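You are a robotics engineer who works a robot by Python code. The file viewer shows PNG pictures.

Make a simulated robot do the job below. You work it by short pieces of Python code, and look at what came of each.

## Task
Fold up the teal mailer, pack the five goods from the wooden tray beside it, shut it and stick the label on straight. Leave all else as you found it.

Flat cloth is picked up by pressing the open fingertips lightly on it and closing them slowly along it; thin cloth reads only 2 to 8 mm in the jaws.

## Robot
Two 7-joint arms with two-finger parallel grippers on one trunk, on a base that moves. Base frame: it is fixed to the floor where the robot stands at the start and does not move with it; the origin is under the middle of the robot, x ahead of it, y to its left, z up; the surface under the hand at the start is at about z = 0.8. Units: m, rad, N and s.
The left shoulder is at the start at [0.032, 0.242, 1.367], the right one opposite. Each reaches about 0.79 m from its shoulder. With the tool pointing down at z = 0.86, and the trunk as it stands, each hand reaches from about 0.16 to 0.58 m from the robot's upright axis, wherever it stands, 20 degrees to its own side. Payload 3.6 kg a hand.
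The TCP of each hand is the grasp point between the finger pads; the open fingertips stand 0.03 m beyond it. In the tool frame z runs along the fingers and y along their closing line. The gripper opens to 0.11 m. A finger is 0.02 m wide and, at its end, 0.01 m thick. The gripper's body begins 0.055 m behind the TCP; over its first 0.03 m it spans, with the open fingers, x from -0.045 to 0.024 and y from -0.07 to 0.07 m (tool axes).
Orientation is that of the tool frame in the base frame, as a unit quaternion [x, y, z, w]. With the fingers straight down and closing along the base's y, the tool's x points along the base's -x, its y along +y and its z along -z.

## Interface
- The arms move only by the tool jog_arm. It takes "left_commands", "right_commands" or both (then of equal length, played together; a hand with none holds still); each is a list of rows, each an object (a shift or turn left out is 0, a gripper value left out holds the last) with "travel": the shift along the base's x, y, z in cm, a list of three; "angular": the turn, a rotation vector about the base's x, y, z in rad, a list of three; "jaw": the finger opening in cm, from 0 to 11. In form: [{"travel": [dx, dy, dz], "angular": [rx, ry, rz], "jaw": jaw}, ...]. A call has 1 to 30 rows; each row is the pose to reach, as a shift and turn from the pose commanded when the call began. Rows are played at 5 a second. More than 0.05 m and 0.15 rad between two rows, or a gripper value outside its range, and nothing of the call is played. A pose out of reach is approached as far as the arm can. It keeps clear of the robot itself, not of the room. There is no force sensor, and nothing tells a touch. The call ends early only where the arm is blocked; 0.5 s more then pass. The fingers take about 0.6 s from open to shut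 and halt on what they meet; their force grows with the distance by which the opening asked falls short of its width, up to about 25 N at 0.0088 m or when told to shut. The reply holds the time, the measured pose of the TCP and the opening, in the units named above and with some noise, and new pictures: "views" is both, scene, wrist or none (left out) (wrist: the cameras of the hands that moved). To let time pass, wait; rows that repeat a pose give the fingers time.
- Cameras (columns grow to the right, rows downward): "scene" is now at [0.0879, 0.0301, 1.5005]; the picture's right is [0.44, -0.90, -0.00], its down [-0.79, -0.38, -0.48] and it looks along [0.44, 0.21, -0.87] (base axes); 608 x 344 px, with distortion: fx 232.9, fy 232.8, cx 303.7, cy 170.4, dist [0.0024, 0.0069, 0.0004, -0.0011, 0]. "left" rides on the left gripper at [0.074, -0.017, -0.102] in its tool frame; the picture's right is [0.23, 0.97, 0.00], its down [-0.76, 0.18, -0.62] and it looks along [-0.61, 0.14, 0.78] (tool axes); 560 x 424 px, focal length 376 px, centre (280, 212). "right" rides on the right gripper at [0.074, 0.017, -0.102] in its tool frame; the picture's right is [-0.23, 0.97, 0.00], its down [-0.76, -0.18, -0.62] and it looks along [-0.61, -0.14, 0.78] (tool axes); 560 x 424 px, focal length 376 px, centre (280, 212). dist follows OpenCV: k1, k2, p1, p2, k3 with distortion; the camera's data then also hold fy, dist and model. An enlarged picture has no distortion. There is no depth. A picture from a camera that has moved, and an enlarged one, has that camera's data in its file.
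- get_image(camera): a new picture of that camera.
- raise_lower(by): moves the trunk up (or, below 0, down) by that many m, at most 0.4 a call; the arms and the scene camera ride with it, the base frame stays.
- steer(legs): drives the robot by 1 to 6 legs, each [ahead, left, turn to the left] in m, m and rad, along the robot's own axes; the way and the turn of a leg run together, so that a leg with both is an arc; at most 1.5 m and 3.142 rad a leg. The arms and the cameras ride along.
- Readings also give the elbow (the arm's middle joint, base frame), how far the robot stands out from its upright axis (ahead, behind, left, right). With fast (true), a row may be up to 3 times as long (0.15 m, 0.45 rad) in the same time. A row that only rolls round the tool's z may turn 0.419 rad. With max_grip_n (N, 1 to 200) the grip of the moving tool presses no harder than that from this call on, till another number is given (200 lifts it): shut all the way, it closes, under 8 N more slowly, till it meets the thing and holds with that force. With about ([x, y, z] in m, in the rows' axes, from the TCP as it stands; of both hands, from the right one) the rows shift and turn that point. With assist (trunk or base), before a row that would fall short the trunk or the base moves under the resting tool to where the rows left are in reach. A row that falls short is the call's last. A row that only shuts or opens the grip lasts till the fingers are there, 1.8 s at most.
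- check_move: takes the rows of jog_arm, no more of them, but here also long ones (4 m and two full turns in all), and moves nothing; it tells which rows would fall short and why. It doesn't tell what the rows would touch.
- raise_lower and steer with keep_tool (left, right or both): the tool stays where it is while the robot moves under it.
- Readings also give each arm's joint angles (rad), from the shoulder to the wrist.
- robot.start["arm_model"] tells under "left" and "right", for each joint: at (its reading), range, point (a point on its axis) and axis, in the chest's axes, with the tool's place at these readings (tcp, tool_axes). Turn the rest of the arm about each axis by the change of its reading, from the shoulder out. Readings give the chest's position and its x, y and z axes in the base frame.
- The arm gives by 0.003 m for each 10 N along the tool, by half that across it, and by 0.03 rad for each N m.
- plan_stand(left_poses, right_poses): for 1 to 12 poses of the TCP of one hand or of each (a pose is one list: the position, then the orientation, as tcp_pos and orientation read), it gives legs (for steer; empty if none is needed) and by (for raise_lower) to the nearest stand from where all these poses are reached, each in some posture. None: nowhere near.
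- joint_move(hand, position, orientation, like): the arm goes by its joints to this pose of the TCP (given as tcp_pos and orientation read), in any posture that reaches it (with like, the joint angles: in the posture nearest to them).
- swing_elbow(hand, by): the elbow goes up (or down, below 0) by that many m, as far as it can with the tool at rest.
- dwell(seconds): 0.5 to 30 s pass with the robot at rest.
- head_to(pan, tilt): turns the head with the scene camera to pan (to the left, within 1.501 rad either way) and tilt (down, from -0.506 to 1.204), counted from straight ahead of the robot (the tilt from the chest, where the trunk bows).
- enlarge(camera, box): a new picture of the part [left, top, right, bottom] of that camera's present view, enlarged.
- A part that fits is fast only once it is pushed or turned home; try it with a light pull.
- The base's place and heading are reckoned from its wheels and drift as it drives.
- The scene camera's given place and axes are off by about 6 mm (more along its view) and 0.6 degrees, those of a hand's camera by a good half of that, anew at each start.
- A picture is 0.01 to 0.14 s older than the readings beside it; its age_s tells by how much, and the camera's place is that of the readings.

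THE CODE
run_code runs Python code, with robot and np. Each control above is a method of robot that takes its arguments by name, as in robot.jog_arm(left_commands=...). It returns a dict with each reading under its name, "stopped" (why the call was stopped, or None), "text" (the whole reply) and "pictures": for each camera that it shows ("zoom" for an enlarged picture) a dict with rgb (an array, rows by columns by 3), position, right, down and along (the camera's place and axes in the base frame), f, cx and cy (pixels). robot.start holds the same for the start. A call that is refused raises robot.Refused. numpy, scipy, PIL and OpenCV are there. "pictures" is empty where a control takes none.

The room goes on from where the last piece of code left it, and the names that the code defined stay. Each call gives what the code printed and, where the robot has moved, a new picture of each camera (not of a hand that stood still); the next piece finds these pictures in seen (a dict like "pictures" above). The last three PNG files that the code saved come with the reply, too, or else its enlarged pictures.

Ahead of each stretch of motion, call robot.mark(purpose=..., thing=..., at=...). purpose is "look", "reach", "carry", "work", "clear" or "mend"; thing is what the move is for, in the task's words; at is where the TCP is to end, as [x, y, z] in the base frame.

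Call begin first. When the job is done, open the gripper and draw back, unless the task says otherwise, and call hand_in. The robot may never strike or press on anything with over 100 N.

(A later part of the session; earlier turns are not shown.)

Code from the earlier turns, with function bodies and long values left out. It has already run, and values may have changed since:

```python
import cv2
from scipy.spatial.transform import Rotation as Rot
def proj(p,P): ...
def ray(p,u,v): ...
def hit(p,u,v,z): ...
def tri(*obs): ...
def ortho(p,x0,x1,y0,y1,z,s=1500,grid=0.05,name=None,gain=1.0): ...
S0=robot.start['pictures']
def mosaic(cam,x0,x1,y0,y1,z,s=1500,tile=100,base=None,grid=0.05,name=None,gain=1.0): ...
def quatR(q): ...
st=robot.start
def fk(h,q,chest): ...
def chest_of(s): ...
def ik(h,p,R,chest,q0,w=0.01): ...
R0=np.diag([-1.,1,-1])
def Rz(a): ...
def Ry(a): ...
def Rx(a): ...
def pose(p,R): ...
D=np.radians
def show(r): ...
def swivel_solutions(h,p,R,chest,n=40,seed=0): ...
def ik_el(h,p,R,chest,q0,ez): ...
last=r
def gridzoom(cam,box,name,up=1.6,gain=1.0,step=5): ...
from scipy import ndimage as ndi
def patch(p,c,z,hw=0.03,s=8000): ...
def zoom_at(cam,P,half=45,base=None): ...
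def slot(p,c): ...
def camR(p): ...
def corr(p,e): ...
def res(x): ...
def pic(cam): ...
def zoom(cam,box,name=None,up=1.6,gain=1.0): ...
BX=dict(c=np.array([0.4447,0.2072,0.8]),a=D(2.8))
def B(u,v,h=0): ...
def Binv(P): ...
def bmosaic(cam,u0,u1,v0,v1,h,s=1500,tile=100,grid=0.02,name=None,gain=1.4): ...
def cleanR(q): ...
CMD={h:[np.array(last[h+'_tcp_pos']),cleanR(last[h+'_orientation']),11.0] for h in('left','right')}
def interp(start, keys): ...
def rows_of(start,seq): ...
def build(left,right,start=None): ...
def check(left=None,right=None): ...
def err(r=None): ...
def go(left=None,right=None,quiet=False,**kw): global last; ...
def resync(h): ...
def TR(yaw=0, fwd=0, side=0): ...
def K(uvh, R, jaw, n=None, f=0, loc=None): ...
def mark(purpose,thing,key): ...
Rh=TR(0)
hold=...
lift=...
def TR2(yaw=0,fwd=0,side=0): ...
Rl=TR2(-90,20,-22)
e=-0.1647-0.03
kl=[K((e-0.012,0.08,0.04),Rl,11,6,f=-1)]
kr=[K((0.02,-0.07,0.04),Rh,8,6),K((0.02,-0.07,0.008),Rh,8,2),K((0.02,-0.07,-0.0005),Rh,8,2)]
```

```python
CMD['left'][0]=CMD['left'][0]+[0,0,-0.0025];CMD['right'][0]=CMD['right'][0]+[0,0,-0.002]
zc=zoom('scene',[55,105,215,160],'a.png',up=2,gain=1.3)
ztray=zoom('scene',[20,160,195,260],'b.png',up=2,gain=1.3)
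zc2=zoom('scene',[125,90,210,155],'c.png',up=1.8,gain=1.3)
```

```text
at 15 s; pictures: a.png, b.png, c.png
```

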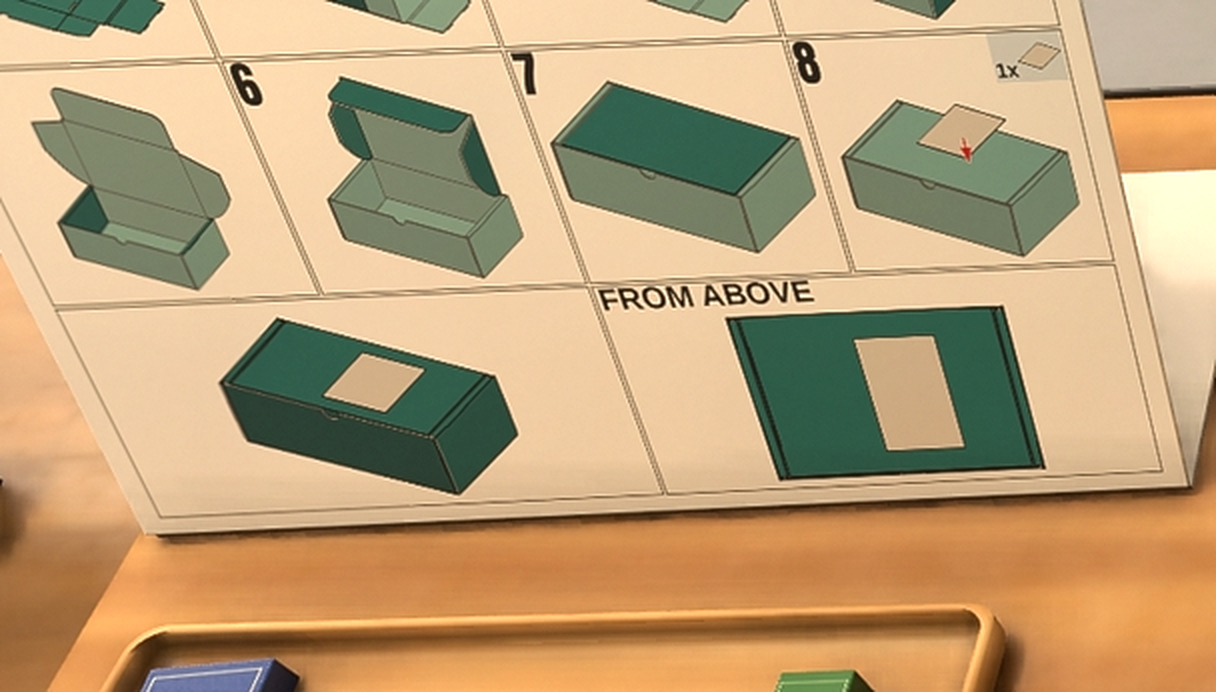

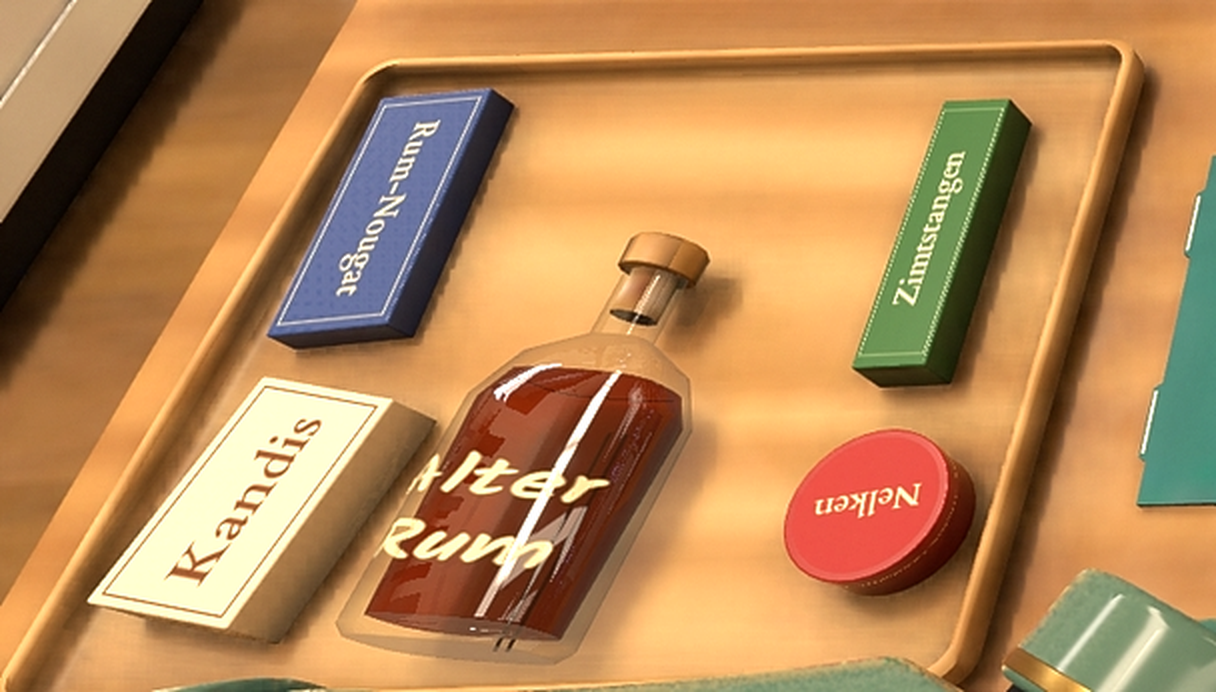

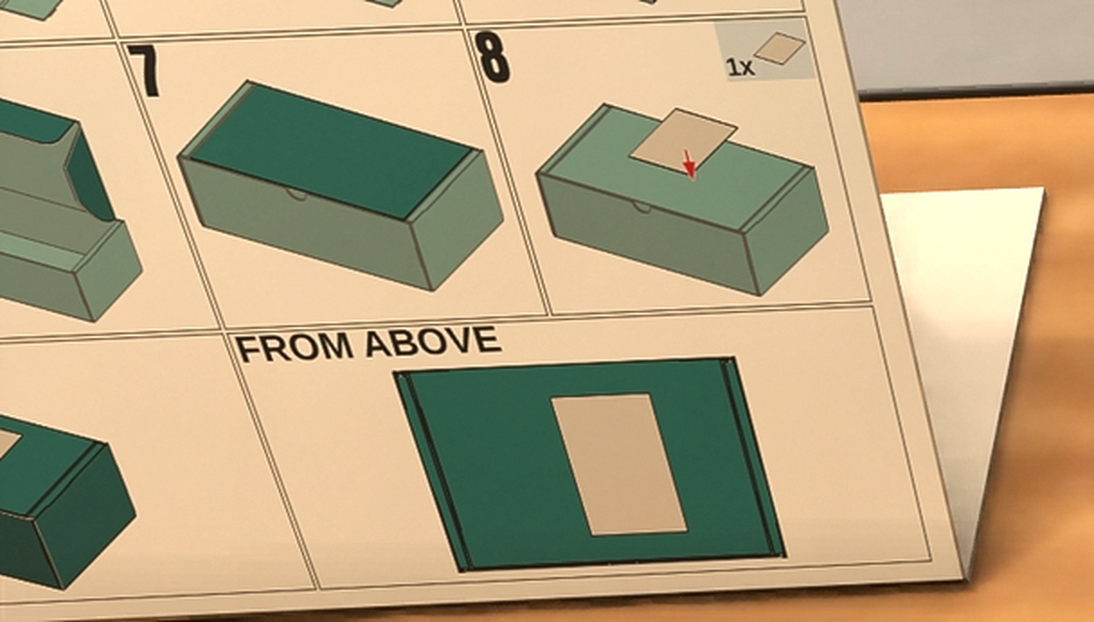

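```python
Hm=cv2.getPerspectiveTransform(np.float32([(394,372),(735,357),(786,557),(459,572)]),np.float32([(0.083,0.1295),(0.083,-0.1295),(-0.083,-0.1295),(-0.083,0.1295)]))
print(cv2.perspectiveTransform(np.float32([[(551,398),(650,393),(688,532),(591,536)]]),Hm))
kr=[K((0.02,-0.07,0.0012),Rh,8,1),K((-0.01,-0.07,0.0012),Rh,8,4)]
mark('work','slide the mailer to the table edge',kr[-1])
go(right=kr)
def locate(cam,names=('lf','lb','rf','rb'),guess=(0,0)):
    U={'lf':(-0.0433,0.1219),'lb':(0.0433,0.1219),'rf':(-0.0433,-0.1219),'rb':(0.0433,-0.1219)};A=[];Bb=[]
    base=pic(cam)
    for n in names:
        c=B(U[n][0]+guess[0],U[n][1]+guess[1],0.0025);p=zoom_at(cam,c,base=base)
        im,X,Y=patch(p,c,0.8025);f=im.astype(float);g=np.median(f[...,1]-f[...,0]);m=(f[...,1]-f[...,0])<g*0.3
        lab,k=ndi.label(m);best=None
        for i in range(1,k+1):
            q=lab==i
            if q.sum()<7000 or q.sum()>15000:continue
            d=np.hypot(X[q].mean()-c[0],Y[q].mean()-c[1])
            if best is None or d<best[0]:best=(d,X[q].mean(),Y[q].mean(),q.sum())
        print(n,None if best is None else (Binv([best[1],best[2],0.8])[:2]-U[n]).round(4))
        if best:A.append(U[n]);Bb.append(best[1:3])
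    A=np.array(A);Bb=np.array(Bb);a0=A-A.mean(0);b0=Bb-Bb.mean(0)
    ang=np.arctan2((a0[:,0]*b0[:,1]-a0[:,1]*b0[:,0]).sum(),(a0*b0).sum())
    c=Bb.mean(0)-Rz(ang)[:2,:2]@A.mean(0);print('centre',c.round(4),'angle',np.degrees(ang).round(2));return dict(c=np.r_[c,0.8],a=ang)
nb=locate('scene',guess=(-0.03,0))
zoom('scene',[170,90,430,290],'a.png',gain=1.4)
```

```text
[[[ 0.05695921  0.01772591]
  [ 0.05744939 -0.05813745]
  [-0.05795619 -0.0580488 ]
  [-0.05759962  0.01824325]]]
t 16.8
left uvh [-0.1639  0.0912  0.0822] err mm [ 0.6 -0.  -0.2] deg [-0.1  0.4  0.1] w 0.1104 q [ 0.5   0.81 -1.43  2.44  0.63 -1.52  0.41] el [0.18 0.65 1.04]
right uvh [-0.0095 -0.069   0.0326] err mm [0.5 1.  1.4] deg [ 0.  -0.2 -0.2] w 0.0799 q [ 1.32  0.31 -1.91  1.58 -2.32  1.36 -2.17] el [ 0.36 -0.11  1.15]
lf None
lb None
rf None
rb None
code23:21: RuntimeWarning: Mean of empty slice.
  A=np.array(A);Bb=np.array(Bb);a0=A-A.mean(0);b0=Bb-Bb.mean(0)
numpy/_core/_methods.py:144: RuntimeWarning: invalid value encountered in scalar divide
  ret = ret.dtype.type(ret / rcount)
Traceback (most recent call last):
  File "code23", line 24, in <module>
    nb=locate('scene',guess=(-0.03,0))
  File "code23", line 22, in locate
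    ang=np.arctan2((a0[:,0]*b0[:,1]-a0[:,1]*b0[:,0]).sum(),(a0*b0).sum())
                    ~~^^^^^
IndexError: too many indices for array: array is 1-dimensional, but 2 were indexed
at 17 s; pictures: scene, right, 136_zoom.png, 137_zoom.png, 138_zoom.png
```

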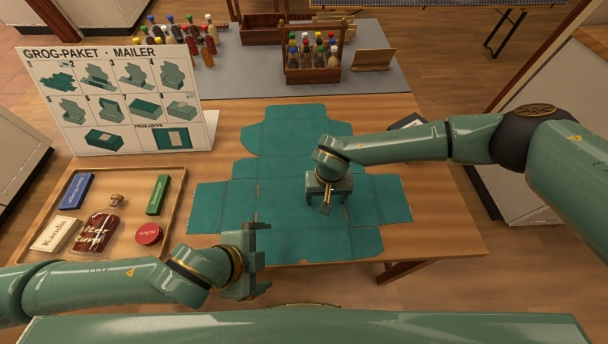

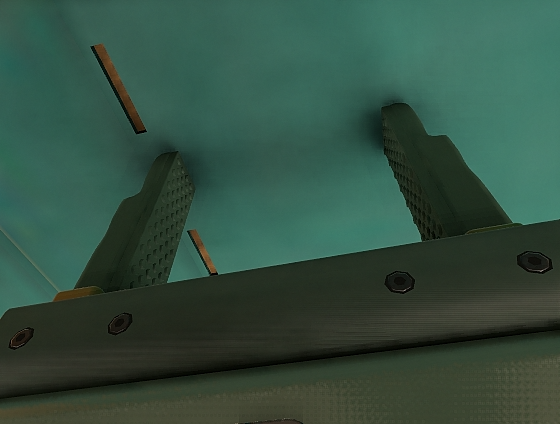

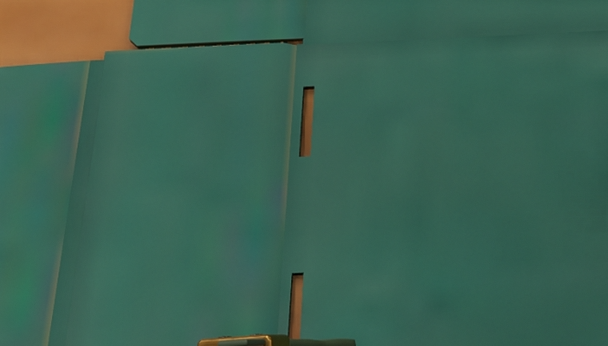

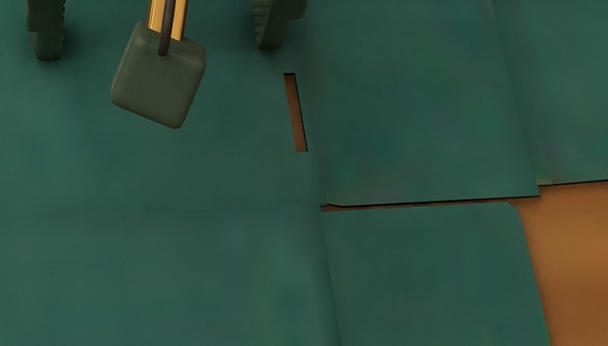

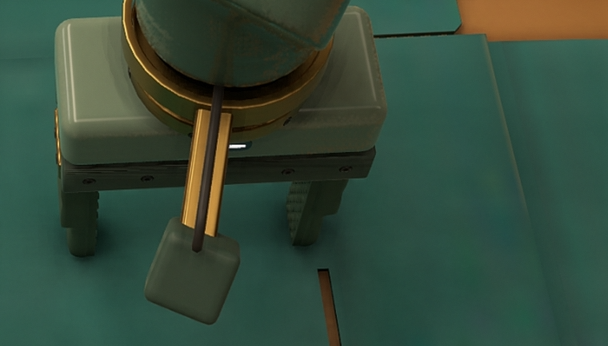

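```python
r=robot.get_image(camera='right');print(r['text']);print(r.keys())
nb=locate('scene',names=('lb','rf'))
p=pic('right')
for n,(u,v) in{'rf':(-0.0433,-0.1219)}.items():
    c=B(u,v,0.002);z=zoom_at('right',c,half=70,base=p)
    for zz in(0.8,0.802,0.804):
        im,X,Y=patch(z,c,zz);f=im.astype(float);g=np.median(f[...,1]-f[...,0]);m=(f[...,1]-f[...,0])<g*0.3
        lab,k=ndi.label(m)
        for i in range(1,k+1):
            q=lab==i
            if 6000<q.sum()<15000:print(zz,(Binv([X[q].mean(),Y[q].mean(),0.8])[:2]-[u,v]).round(4),np.ptp(X[q]))
zoom('right',[120,110,240,200],'a.png',gain=2);zoom('right',[330,70,450,160],'b.png',gain=2)
zoom('left',[350,190,450,290],'c.png',gain=2)
```

```text
taken
dict_keys(['stopped', 'text', 'taken', 'pictures'])
lb [-0.0033  0.0003]
rf [-0.0037  0.0011]
centre [0.4412 0.2077] angle 2.65
at 17 s; pictures: a.png, b.png, c.png
```

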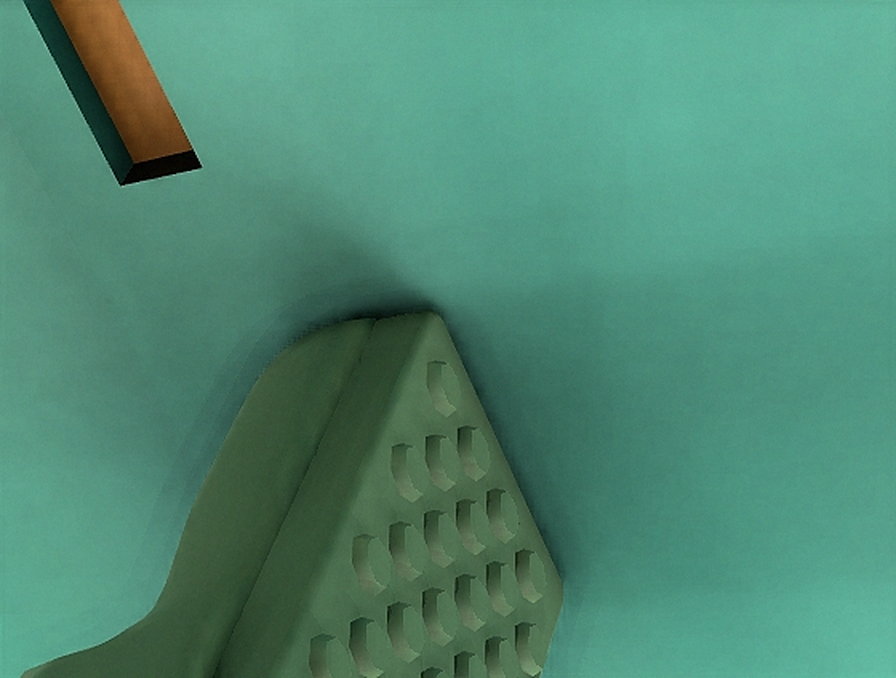

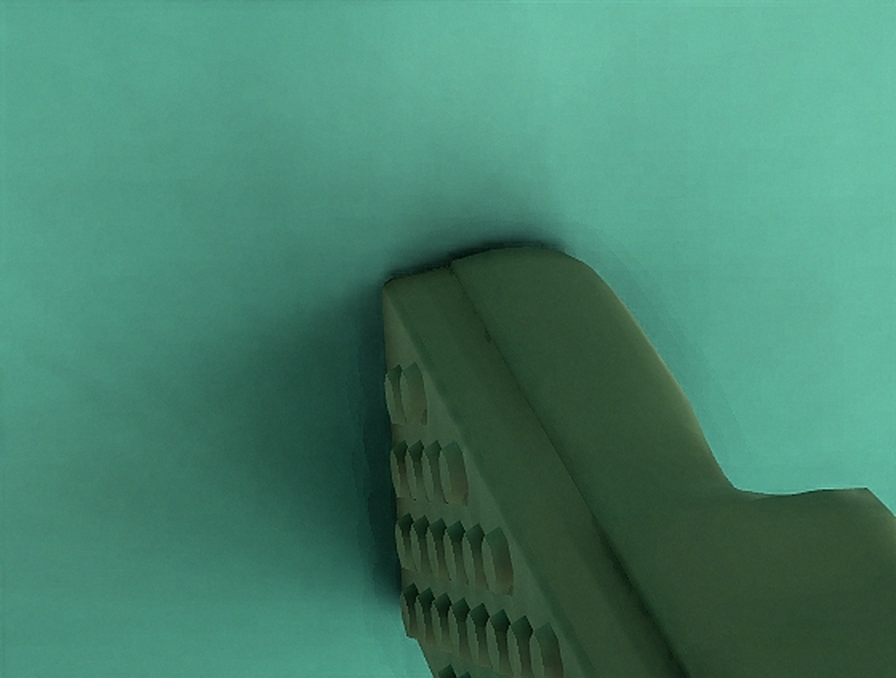

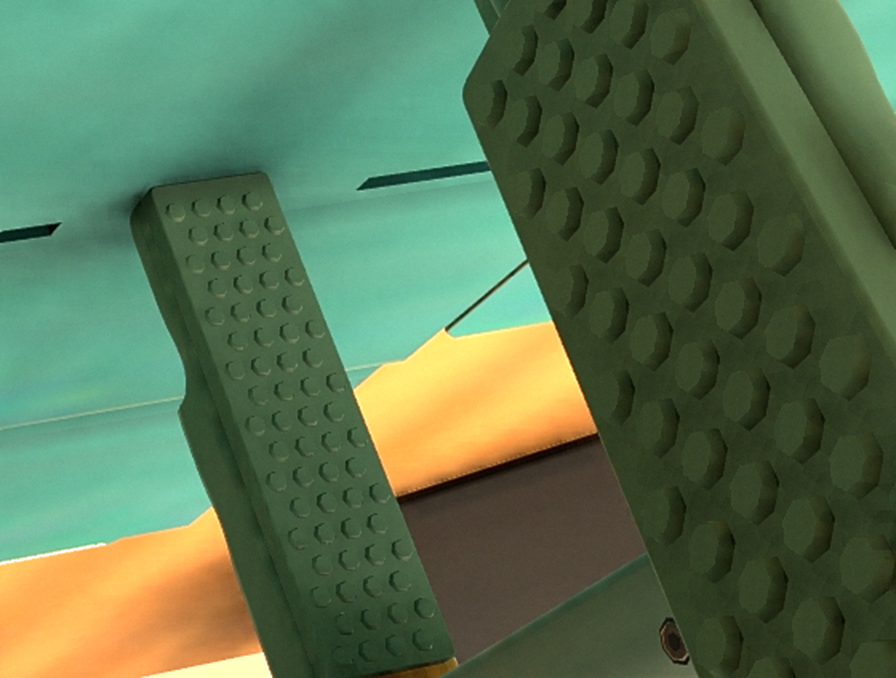

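```python
kr=[K((-0.01,-0.07,-0.002),Rh,8,1),K((-0.037,-0.07,-0.002),Rh,8,4)]
mark('work','slide the mailer to the table edge',kr[-1])
go(right=kr)
try:nb=locate('scene',guess=(-0.03,0))
except Exception as ex:print(ex)
zoom('scene',[170,90,430,290],'a.png',gain=1.4)
```

```text
t 18.2
left uvh [-0.164   0.0911  0.0821] err mm [ 0.5 -0.1 -0.3] deg [-0.1  0.4  0.1] w 0.1104 q [ 0.5   0.81 -1.43  2.44  0.63 -1.52  0.41] el [0.18 0.65 1.04]
right uvh [-0.0358 -0.0684  0.0324] err mm [1.2 1.6 4.4] deg [ 0.  -0.3 -0.2] w 0.0798 q [ 1.32  0.34 -1.93  1.69 -2.37  1.37 -2.08] el [ 0.36 -0.12  1.15]
lf None
lb [-0.0143  0.0006]
rf [-0.014   0.0027]
rb None
centre [0.4305 0.2082] angle 2.71
at 18 s; pictures: scene, right, a.png
```

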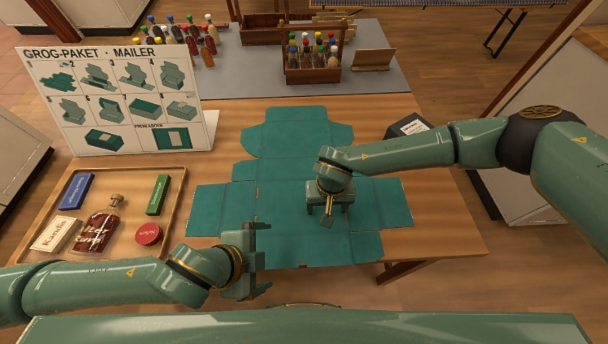

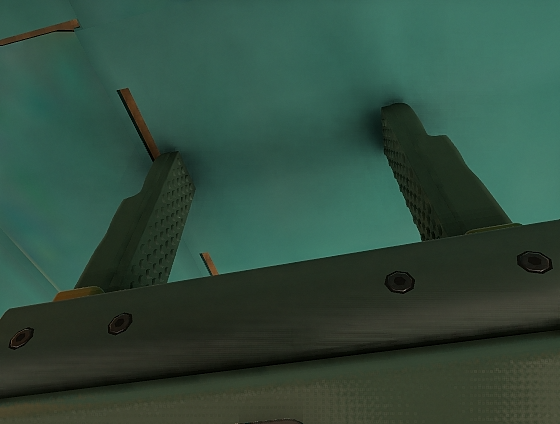

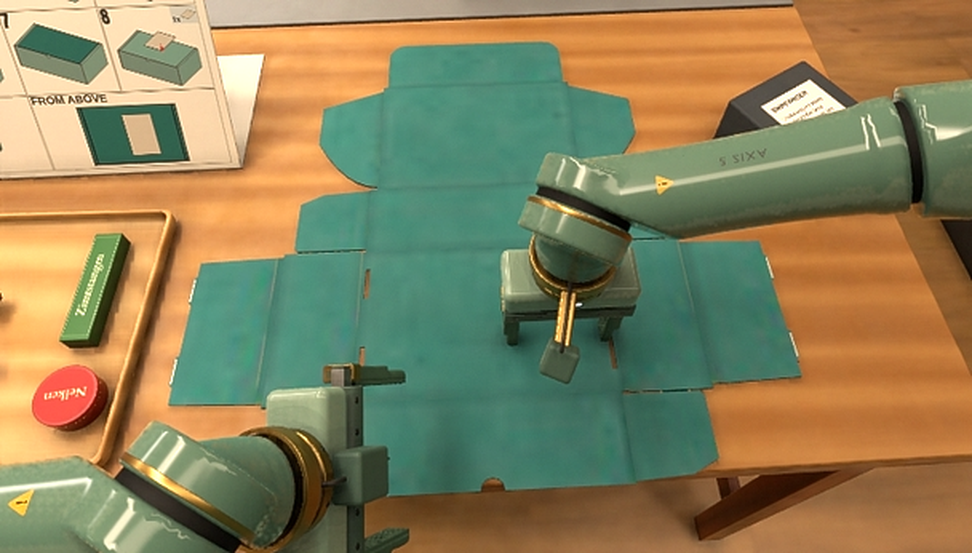

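```python
BX.update(nb)
bmosaic('left',-0.2,-0.1,-0.02,0.14,0.002,s=6000,name='a.png',tile=200,gain=1.5,grid=0.01)
bmosaic('scene',-0.2,-0.1,-0.22,0.02,0.002,s=4500,name='b.png',gain=1.5,grid=0.01)
err()
```

```text
left uvh [-0.1501  0.0892  0.0821] err mm [ 0.5 -0.1 -0.3] deg [-0.1  0.4  0.1] w 0.1104 q [ 0.5   0.81 -1.43  2.44  0.63 -1.52  0.41] el [0.18 0.65 1.04]
right uvh [-0.0215 -0.0701  0.0324] err mm [1.2 1.6 4.4] deg [ 0.  -0.3 -0.2] w 0.0798 q [ 1.32  0.34 -1.93  1.69 -2.37  1.37 -2.08] el [ 0.36 -0.12  1.15]
at 18 s; pictures: a.png, b.png
```

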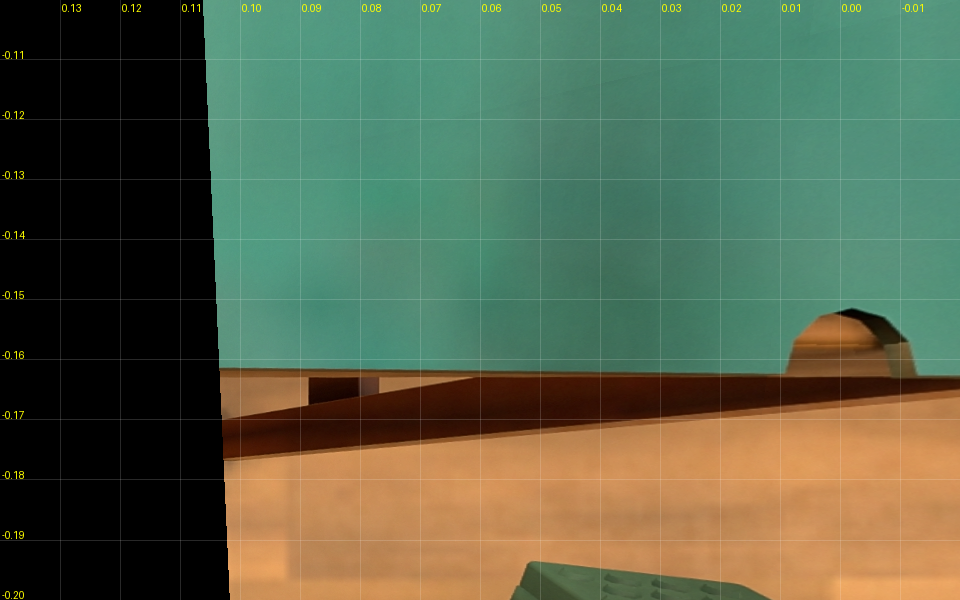

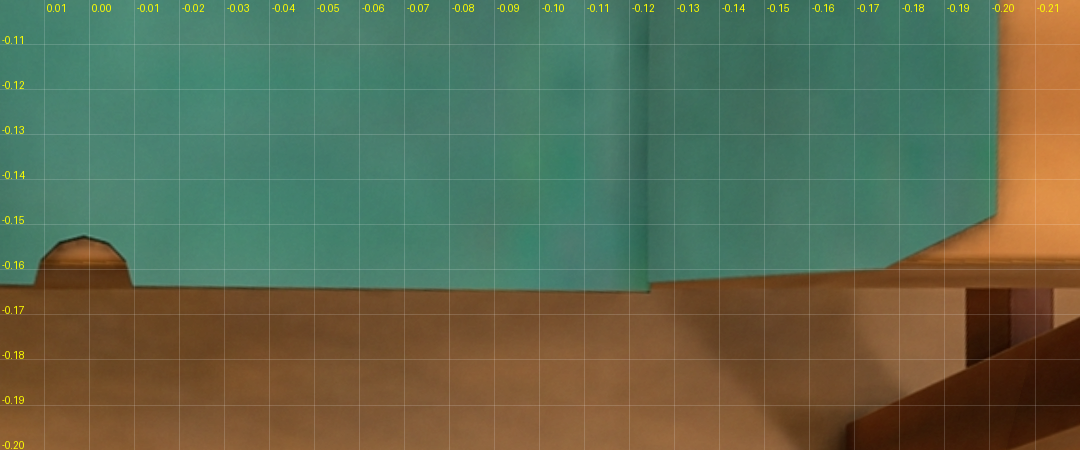

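```python
BX['a']=D(2.2);BX['c']=BX['c']+[0.0005,0,0]
v=0.075;uh=-0.0815;Rw=0.0828;J=10.0
def Q(u,h,fw,sd=-10,n=1,up=0.008):return K((u,v,h),TR2(-90,fw,sd),J,n,loc=(0,-J/200,0.03-up))
k1=[Q(uh-Rw-0.007,0.02,9,n=2),Q(uh-Rw-0.005,0.0012,8,n=2)]
k2=[Q(uh-Rw+0.002,0.0012,8,n=2)]
for th,dl,fw in[(6,.002,9),(13,.0025,11),(21,.003,13),(30,.0035,16),(40,.0045,19),(50,.007,20),(62,.013,20)]:
    k2.append(Q(uh-(Rw-dl)*np.cos(D(th)),0.0012+(Rw-dl)*np.sin(D(th)),fw))
k2+=[Q(uh+0.052*np.tan(D(20))-0.001,0.053,20,n=4,up=0)]
check(left=k1+k2)
mark('reach','front wall of the mailer',k1[-1]);go(left=k1,max_grip_n=3)
zoom('left',[60,60,260,260],'a.png',gain=1.5)
```

```text
18 rows; every row is in reach
t 19.9
left uvh [-0.1234  0.0797  0.0329] err mm [-0.6  0.9  3.3] deg [0.2 0.3 0.1] w 0.099 q [ 0.6   0.62 -1.4   2.16  1.02 -1.73  0.43] el [0.22 0.6  1.03]
right uvh [-0.0225 -0.0708  0.0329] err mm [0.1 1.1 4.9] deg [ 0.  -0.2 -0.2] w 0.0795 q [ 1.32  0.34 -1.93  1.69 -2.37  1.37 -2.08] el [ 0.36 -0.12  1.15]
at 20 s; pictures: scene, left, a.png
```

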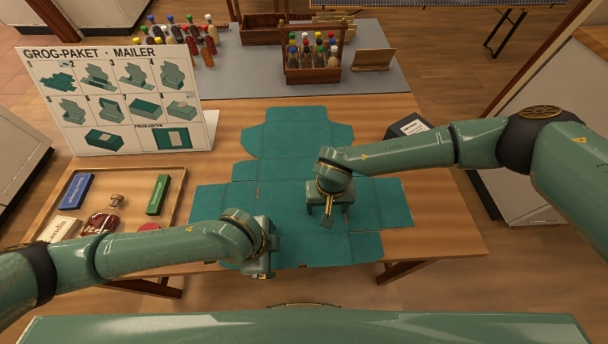

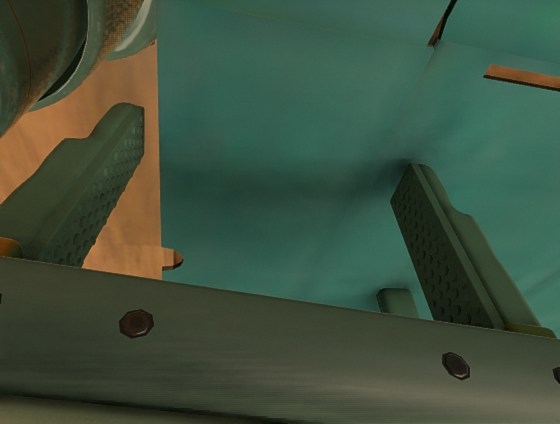

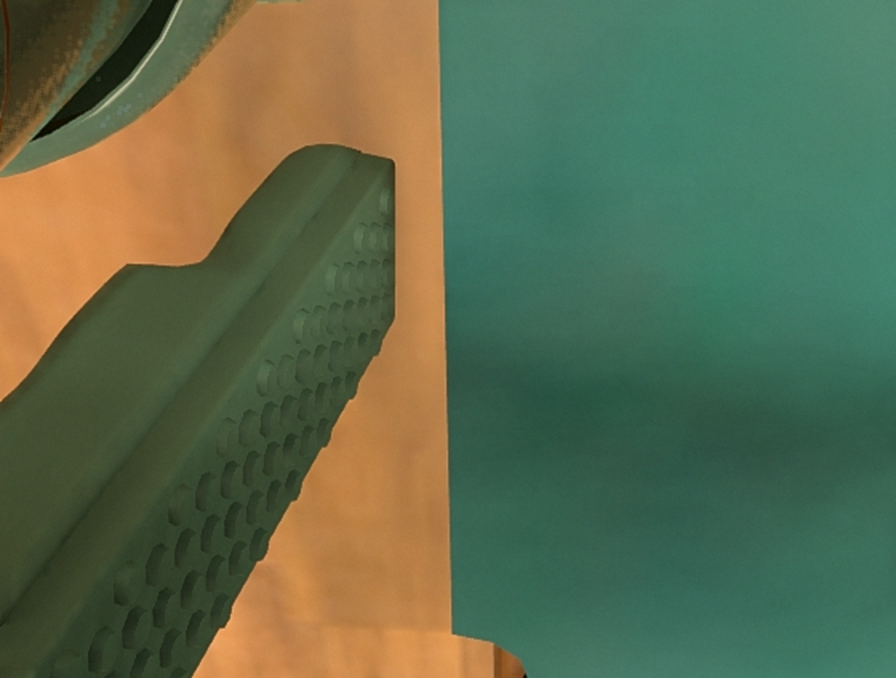

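```python
EXT={}
for h in('left','right'):
    R=cleanR(st[h+'_orientation']);t=np.array(st[h+'_tcp_pos']);p=S0[h];EXT[h]=(R.T@(p['position']-t),R.T@camR(p))
    EXT[h]=(np.array([0.074,-0.017 if h=='left' else 0.017,-0.102]),EXT[h][1]);print(R.T@(p['position']-t))
def now(h,n=3):
    ps=[];Rs=[]
    for i in range(n):
        p=robot.get_image(camera=h)['pictures'][h];R=camR(p)@EXT[h][1].T;Rs.append(R);ps.append(p['position']-R@EXT[h][0])
    R=Rot.from_matrix(np.array(Rs)).mean().as_matrix();t=np.mean(ps,0)
    print(h,'now',Binv(t).round(4),'err',((Binv(t)-Binv(CMD[h][0]))*1000).round(1),np.degrees(Rot.from_matrix(R@CMD[h][1].T).as_rotvec()).round(2),'sd',np.std(ps,0).round(4));return t,R
now('left');now('right');print(last['chest position'])
```

```text
[ 0.0744     -0.01800416 -0.1020642 ]
[ 0.0745  0.0153 -0.1017]
left now [-0.1241  0.0793  0.0311] err [-1.3  0.5  1.5] [0.04 0.34 0.05] sd [0. 0. 0.]
right now [-0.0224 -0.0699  0.0317] err [0.2 1.9 3.7] [ 0.02 -0.24 -0.26] sd [0. 0. 0.]
[0.0639, 0.2004, 1.2628]
at 20 s; pictures: none, as the robot has not moved
```

```python
for h in('left','right'):
    R=cleanR(st[h+'_orientation']);t=np.array(st[h+'_tcp_pos']);p=S0[h];EXT[h]=(R.T@(p['position']-t),R.T@camR(p))
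CMD['left'][0]=CMD['left'][0]+[0,0,0.0013];CMD['right'][0]=CMD['right'][0]+[0,0,0.001]
mark('work','fold up the front wall',k2[-1]);go(left=k2)
now('left',1);now('right',1)
zoom('scene',[170,130,430,290],'a.png',gain=1.4)
```

```text
t 22.9
left uvh [-0.0286  0.0811  0.0992] err mm [-1.9  0.9  1.3] deg [-0.2 -0.  -0.1] w 0.1 q [ 0.76  0.62 -1.28  2.16  1.06 -1.78  0.37] el [0.26 0.6  1.06]
right uvh [-0.023  -0.0706  0.0329] err mm [-0.4  1.2  3.9] deg [ 0.  -0.2 -0.4] w 0.0802 q [ 1.32  0.34 -1.93  1.69 -2.37  1.37 -2.08] el [ 0.36 -0.12  1.15]
left now [-0.0291  0.0794  0.0998] err [-2.4 -0.8  1.9] [-0.29  0.23 -0.24] sd [0. 0. 0.]
right now [-0.0228 -0.0687  0.0326] err [-0.2  3.2  3.6] [-0.07 -0.23 -0.5 ] sd [0. 0. 0.]
at 23 s; pictures: scene, left, a.png
```

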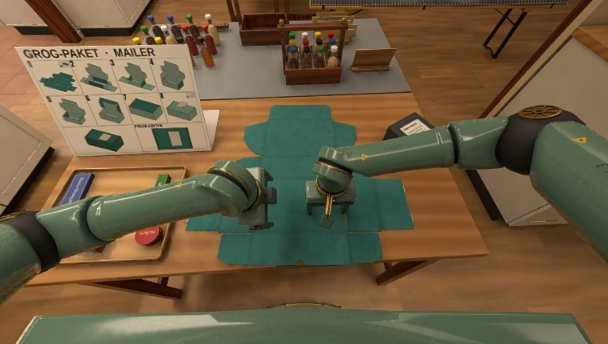

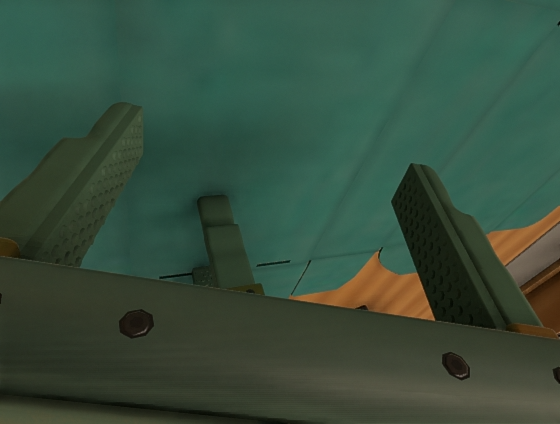

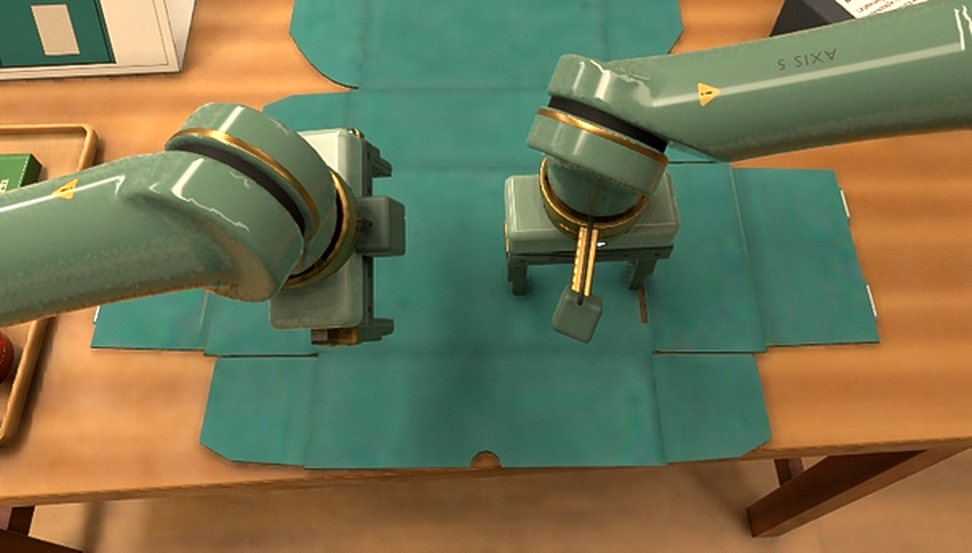

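```python
old=dict(BX)
bmosaic('scene',-0.2,0.12,-0.32,0.24,0.002,s=2200,name='a.png',gain=1.7,grid=0.02)
zoom('scene',[270,235,390,285],'b.png',gain=1.6)
zoom('right',[0,0,560,424],'c.png',gain=1.6)
```

```text
at 23 s; pictures: a.png, b.png, c.png
```

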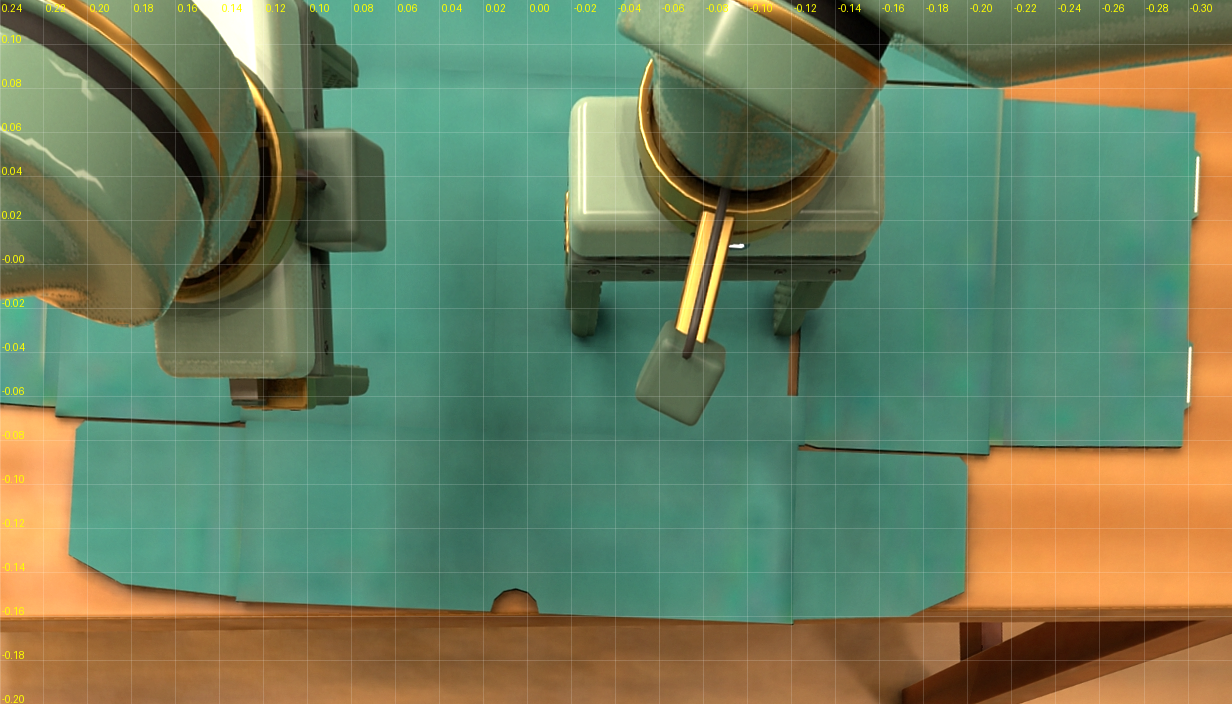

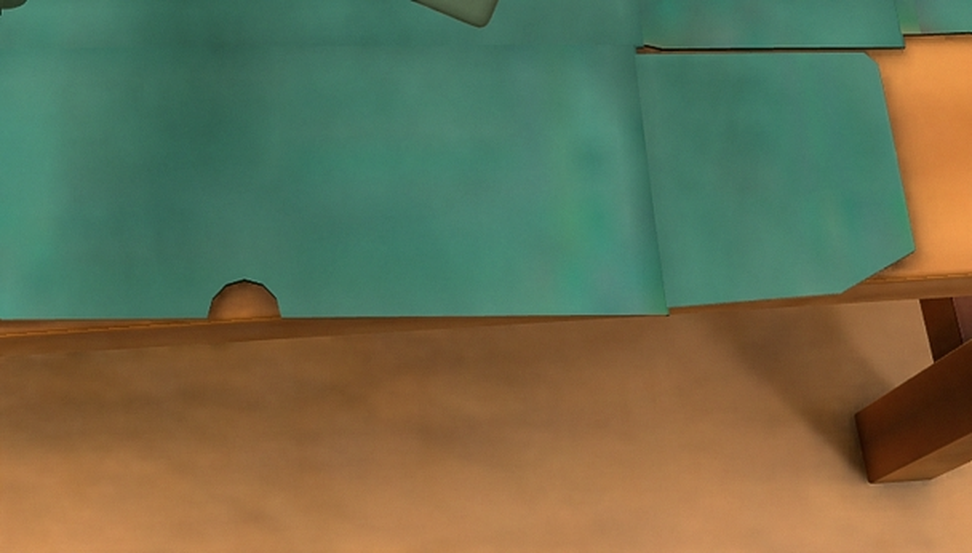

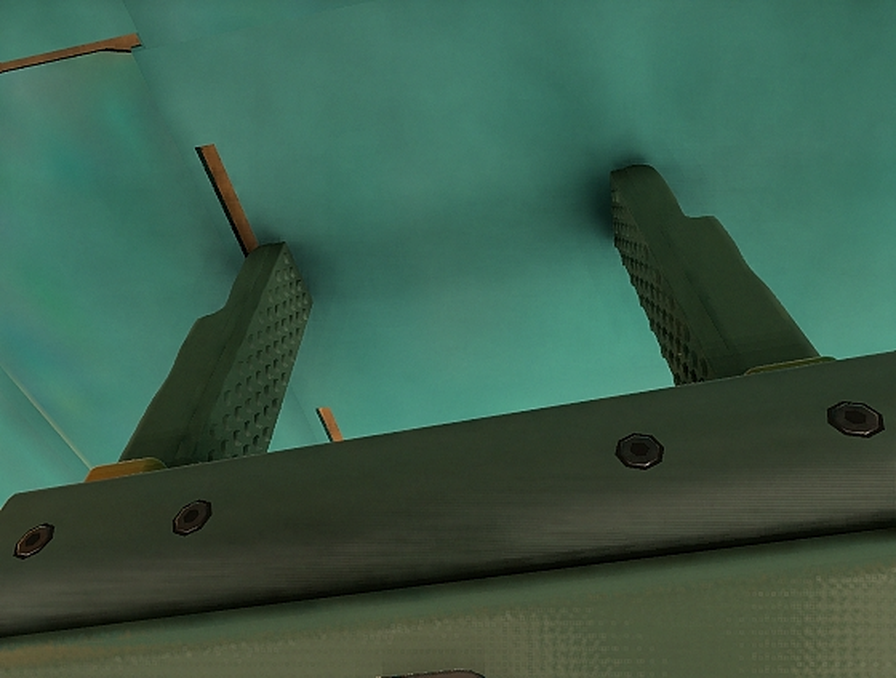

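```python
BX['c']=B(0.0065,0.0020,0);BX['a']=D(-0.1)
nb=locate('scene',names=('lb','rf')) if False else None
Rh=TR(0);Rh2=Rz(D(2.9))@Rh
cur=Binv(CMD['right'][0]);print(cur)
kr=[K((cur[0],cur[1],0.008),Rh,8,1),K((0.02,-0.05,0.008),Rh,11,2),K((0.02,-0.05,-0.0055),Rh,11,3),K((0.02-0.036,-0.05,-0.0055),Rh2,11,6)]
Rl=Rz(D(2.9))@TR2(-90,18,-18)
kl=[K((-0.205,0.085,0.045),Rl,11,6,f=-1)]
check(left=kl,right=kr)
mark('mend','slide the mailer over the table edge',kr[-1]);go(left=kl,right=kr,max_grip_n=200)
now('left',1);now('right',1)
bmosaic('scene',-0.22,0.12,-0.32,0.24,0.002,s=2200,name='a.png',gain=1.7,grid=0.02)
```

```text
[-0.02611798 -0.07499181  0.029     ]
12 rows; every row is in reach
t 25.7
left uvh [-0.1646  0.0987  0.0882] err mm [-2.6  2.2 -0.9] deg [0.1 0.1 0.2] w 0.1102 q [ 0.49  0.83 -1.38  2.48  0.74 -1.65  0.44] el [0.18 0.65 1.05]
right uvh [-0.0112 -0.0487  0.0339] err mm [4.8 1.3 9.4] deg [ 0.  -0.3 -0.3] w 0.1101 q [ 1.32  0.25 -1.93  1.58 -2.33  1.36 -2.1 ] el [ 0.37 -0.09  1.15]
left now [-0.1638  0.0972  0.0883] err [-1.8  0.8 -0.8] [0.13 0.31 0.15] sd [0. 0. 0.]
right now [-0.0111 -0.0481  0.032 ] err [4.9 1.9 7.5] [-0.04 -0.47 -0.35] sd [0. 0. 0.]
at 26 s; pictures: scene, right, left, a.png
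```

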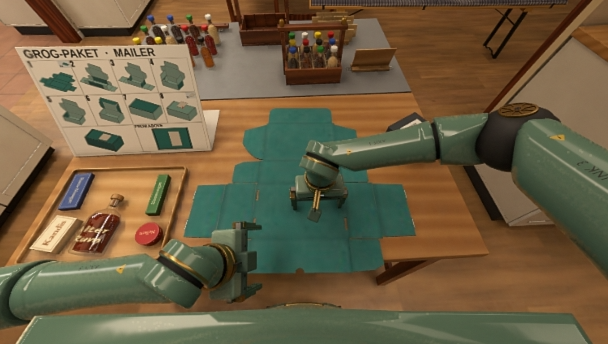

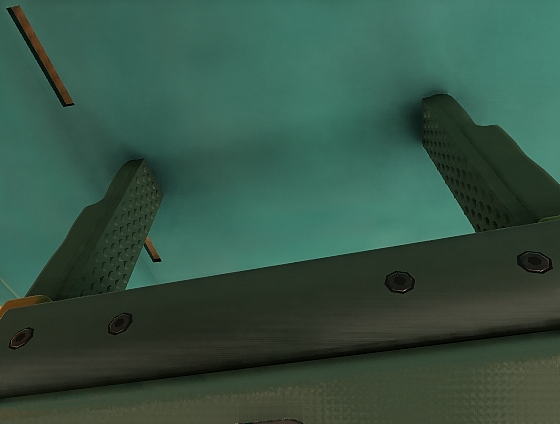

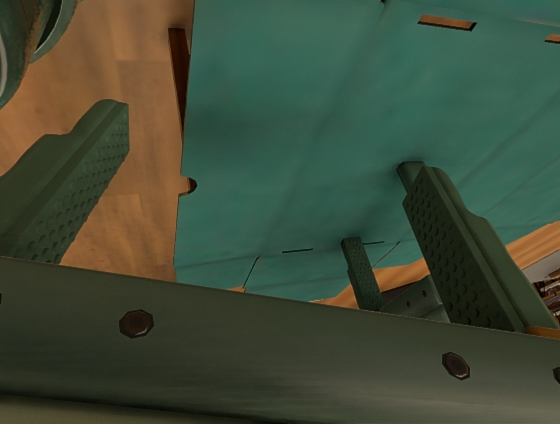

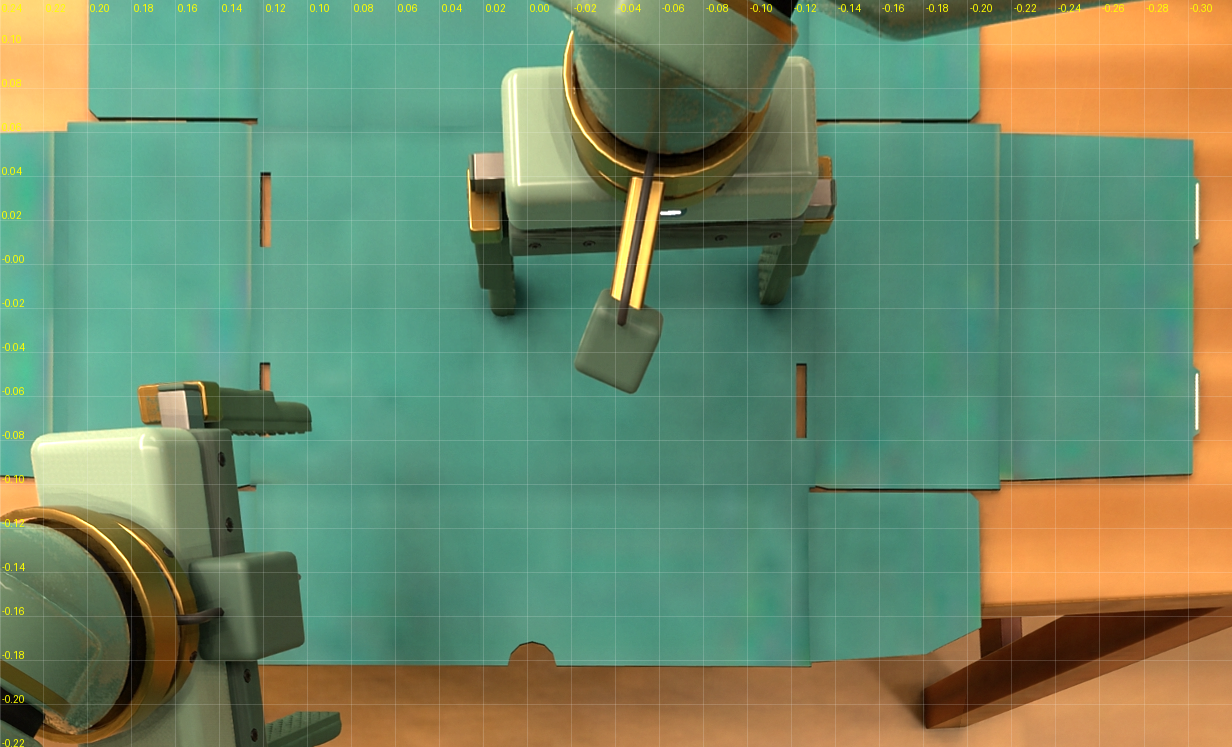

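```python
nb=locate('scene',names=('lb','rf'),guess=(-0.0185,0));BX.update(nb)
v=0.085;J=11.0
def Q(u,h,fw,sd=-16,n=1,up=0.026):return K((u,v,h),TR2(-90,fw,sd),J,n,loc=(0,-J/200,0.03-up))
k1=[Q(uh-Rw-0.012,0.035,20,n=1),Q(uh-Rw-0.006,0.0012,21,n=2)]
k2=[Q(uh-Rw+0.001,0.0012,21,n=1)]
for th,dl in[(7,.002),(14,.003),(22,.004),(30,.005),(38,.006),(46,.007)]:
    k2.append(Q(uh-(Rw-dl)*np.cos(D(th)),0.0012+(Rw-dl)*np.sin(D(th)),21))
kr=[(CMD['right'][0]+Rz(BX['a'])@[0.0045,0.001,0],None,None,1)]
check(left=k1+k2,right=kr)
mark('work','fold up the front wall',k2[-1]);go(left=k1+k2,right=kr)
now('left',1);now('right',1)
zoom('scene',[170,130,430,290],'a.png',gain=1.4)
```

```text
lb [-0.0188 -0.0026]
rf [-0.019 -0.002]
centre [0.4185 0.2082] angle -0.2
10 rows; every row is in reach
t 28.0
left uvh [-0.0885  0.0864  0.0814] err mm [-4.3  0.3  2.4] deg [-0.4  0.8 -0.2] w 0.1102 q [ 0.62  0.75 -1.36  2.32  0.83 -1.58  0.32] el [0.21 0.63 1.05]
right uvh [ 0.0077 -0.0458  0.0322] err mm [0.2 0.9 7.7] deg [ 0.  -0.3 -0.4] w 0.1101 q [ 1.32  0.24 -1.92  1.57 -2.32  1.36 -2.11] el [ 0.37 -0.09  1.15]
left now [-0.0865  0.0852  0.0816] err [-2.4 -0.9  2.5] [-0.28  0.81 -0.22] sd [0. 0. 0.]
right now [ 0.0099 -0.0442  0.0342] err [2.4 2.5 9.7] [-0.04 -0.26 -0.56] sd [0. 0. 0.]
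at 28 s; pictures: scene, left, a.png
```

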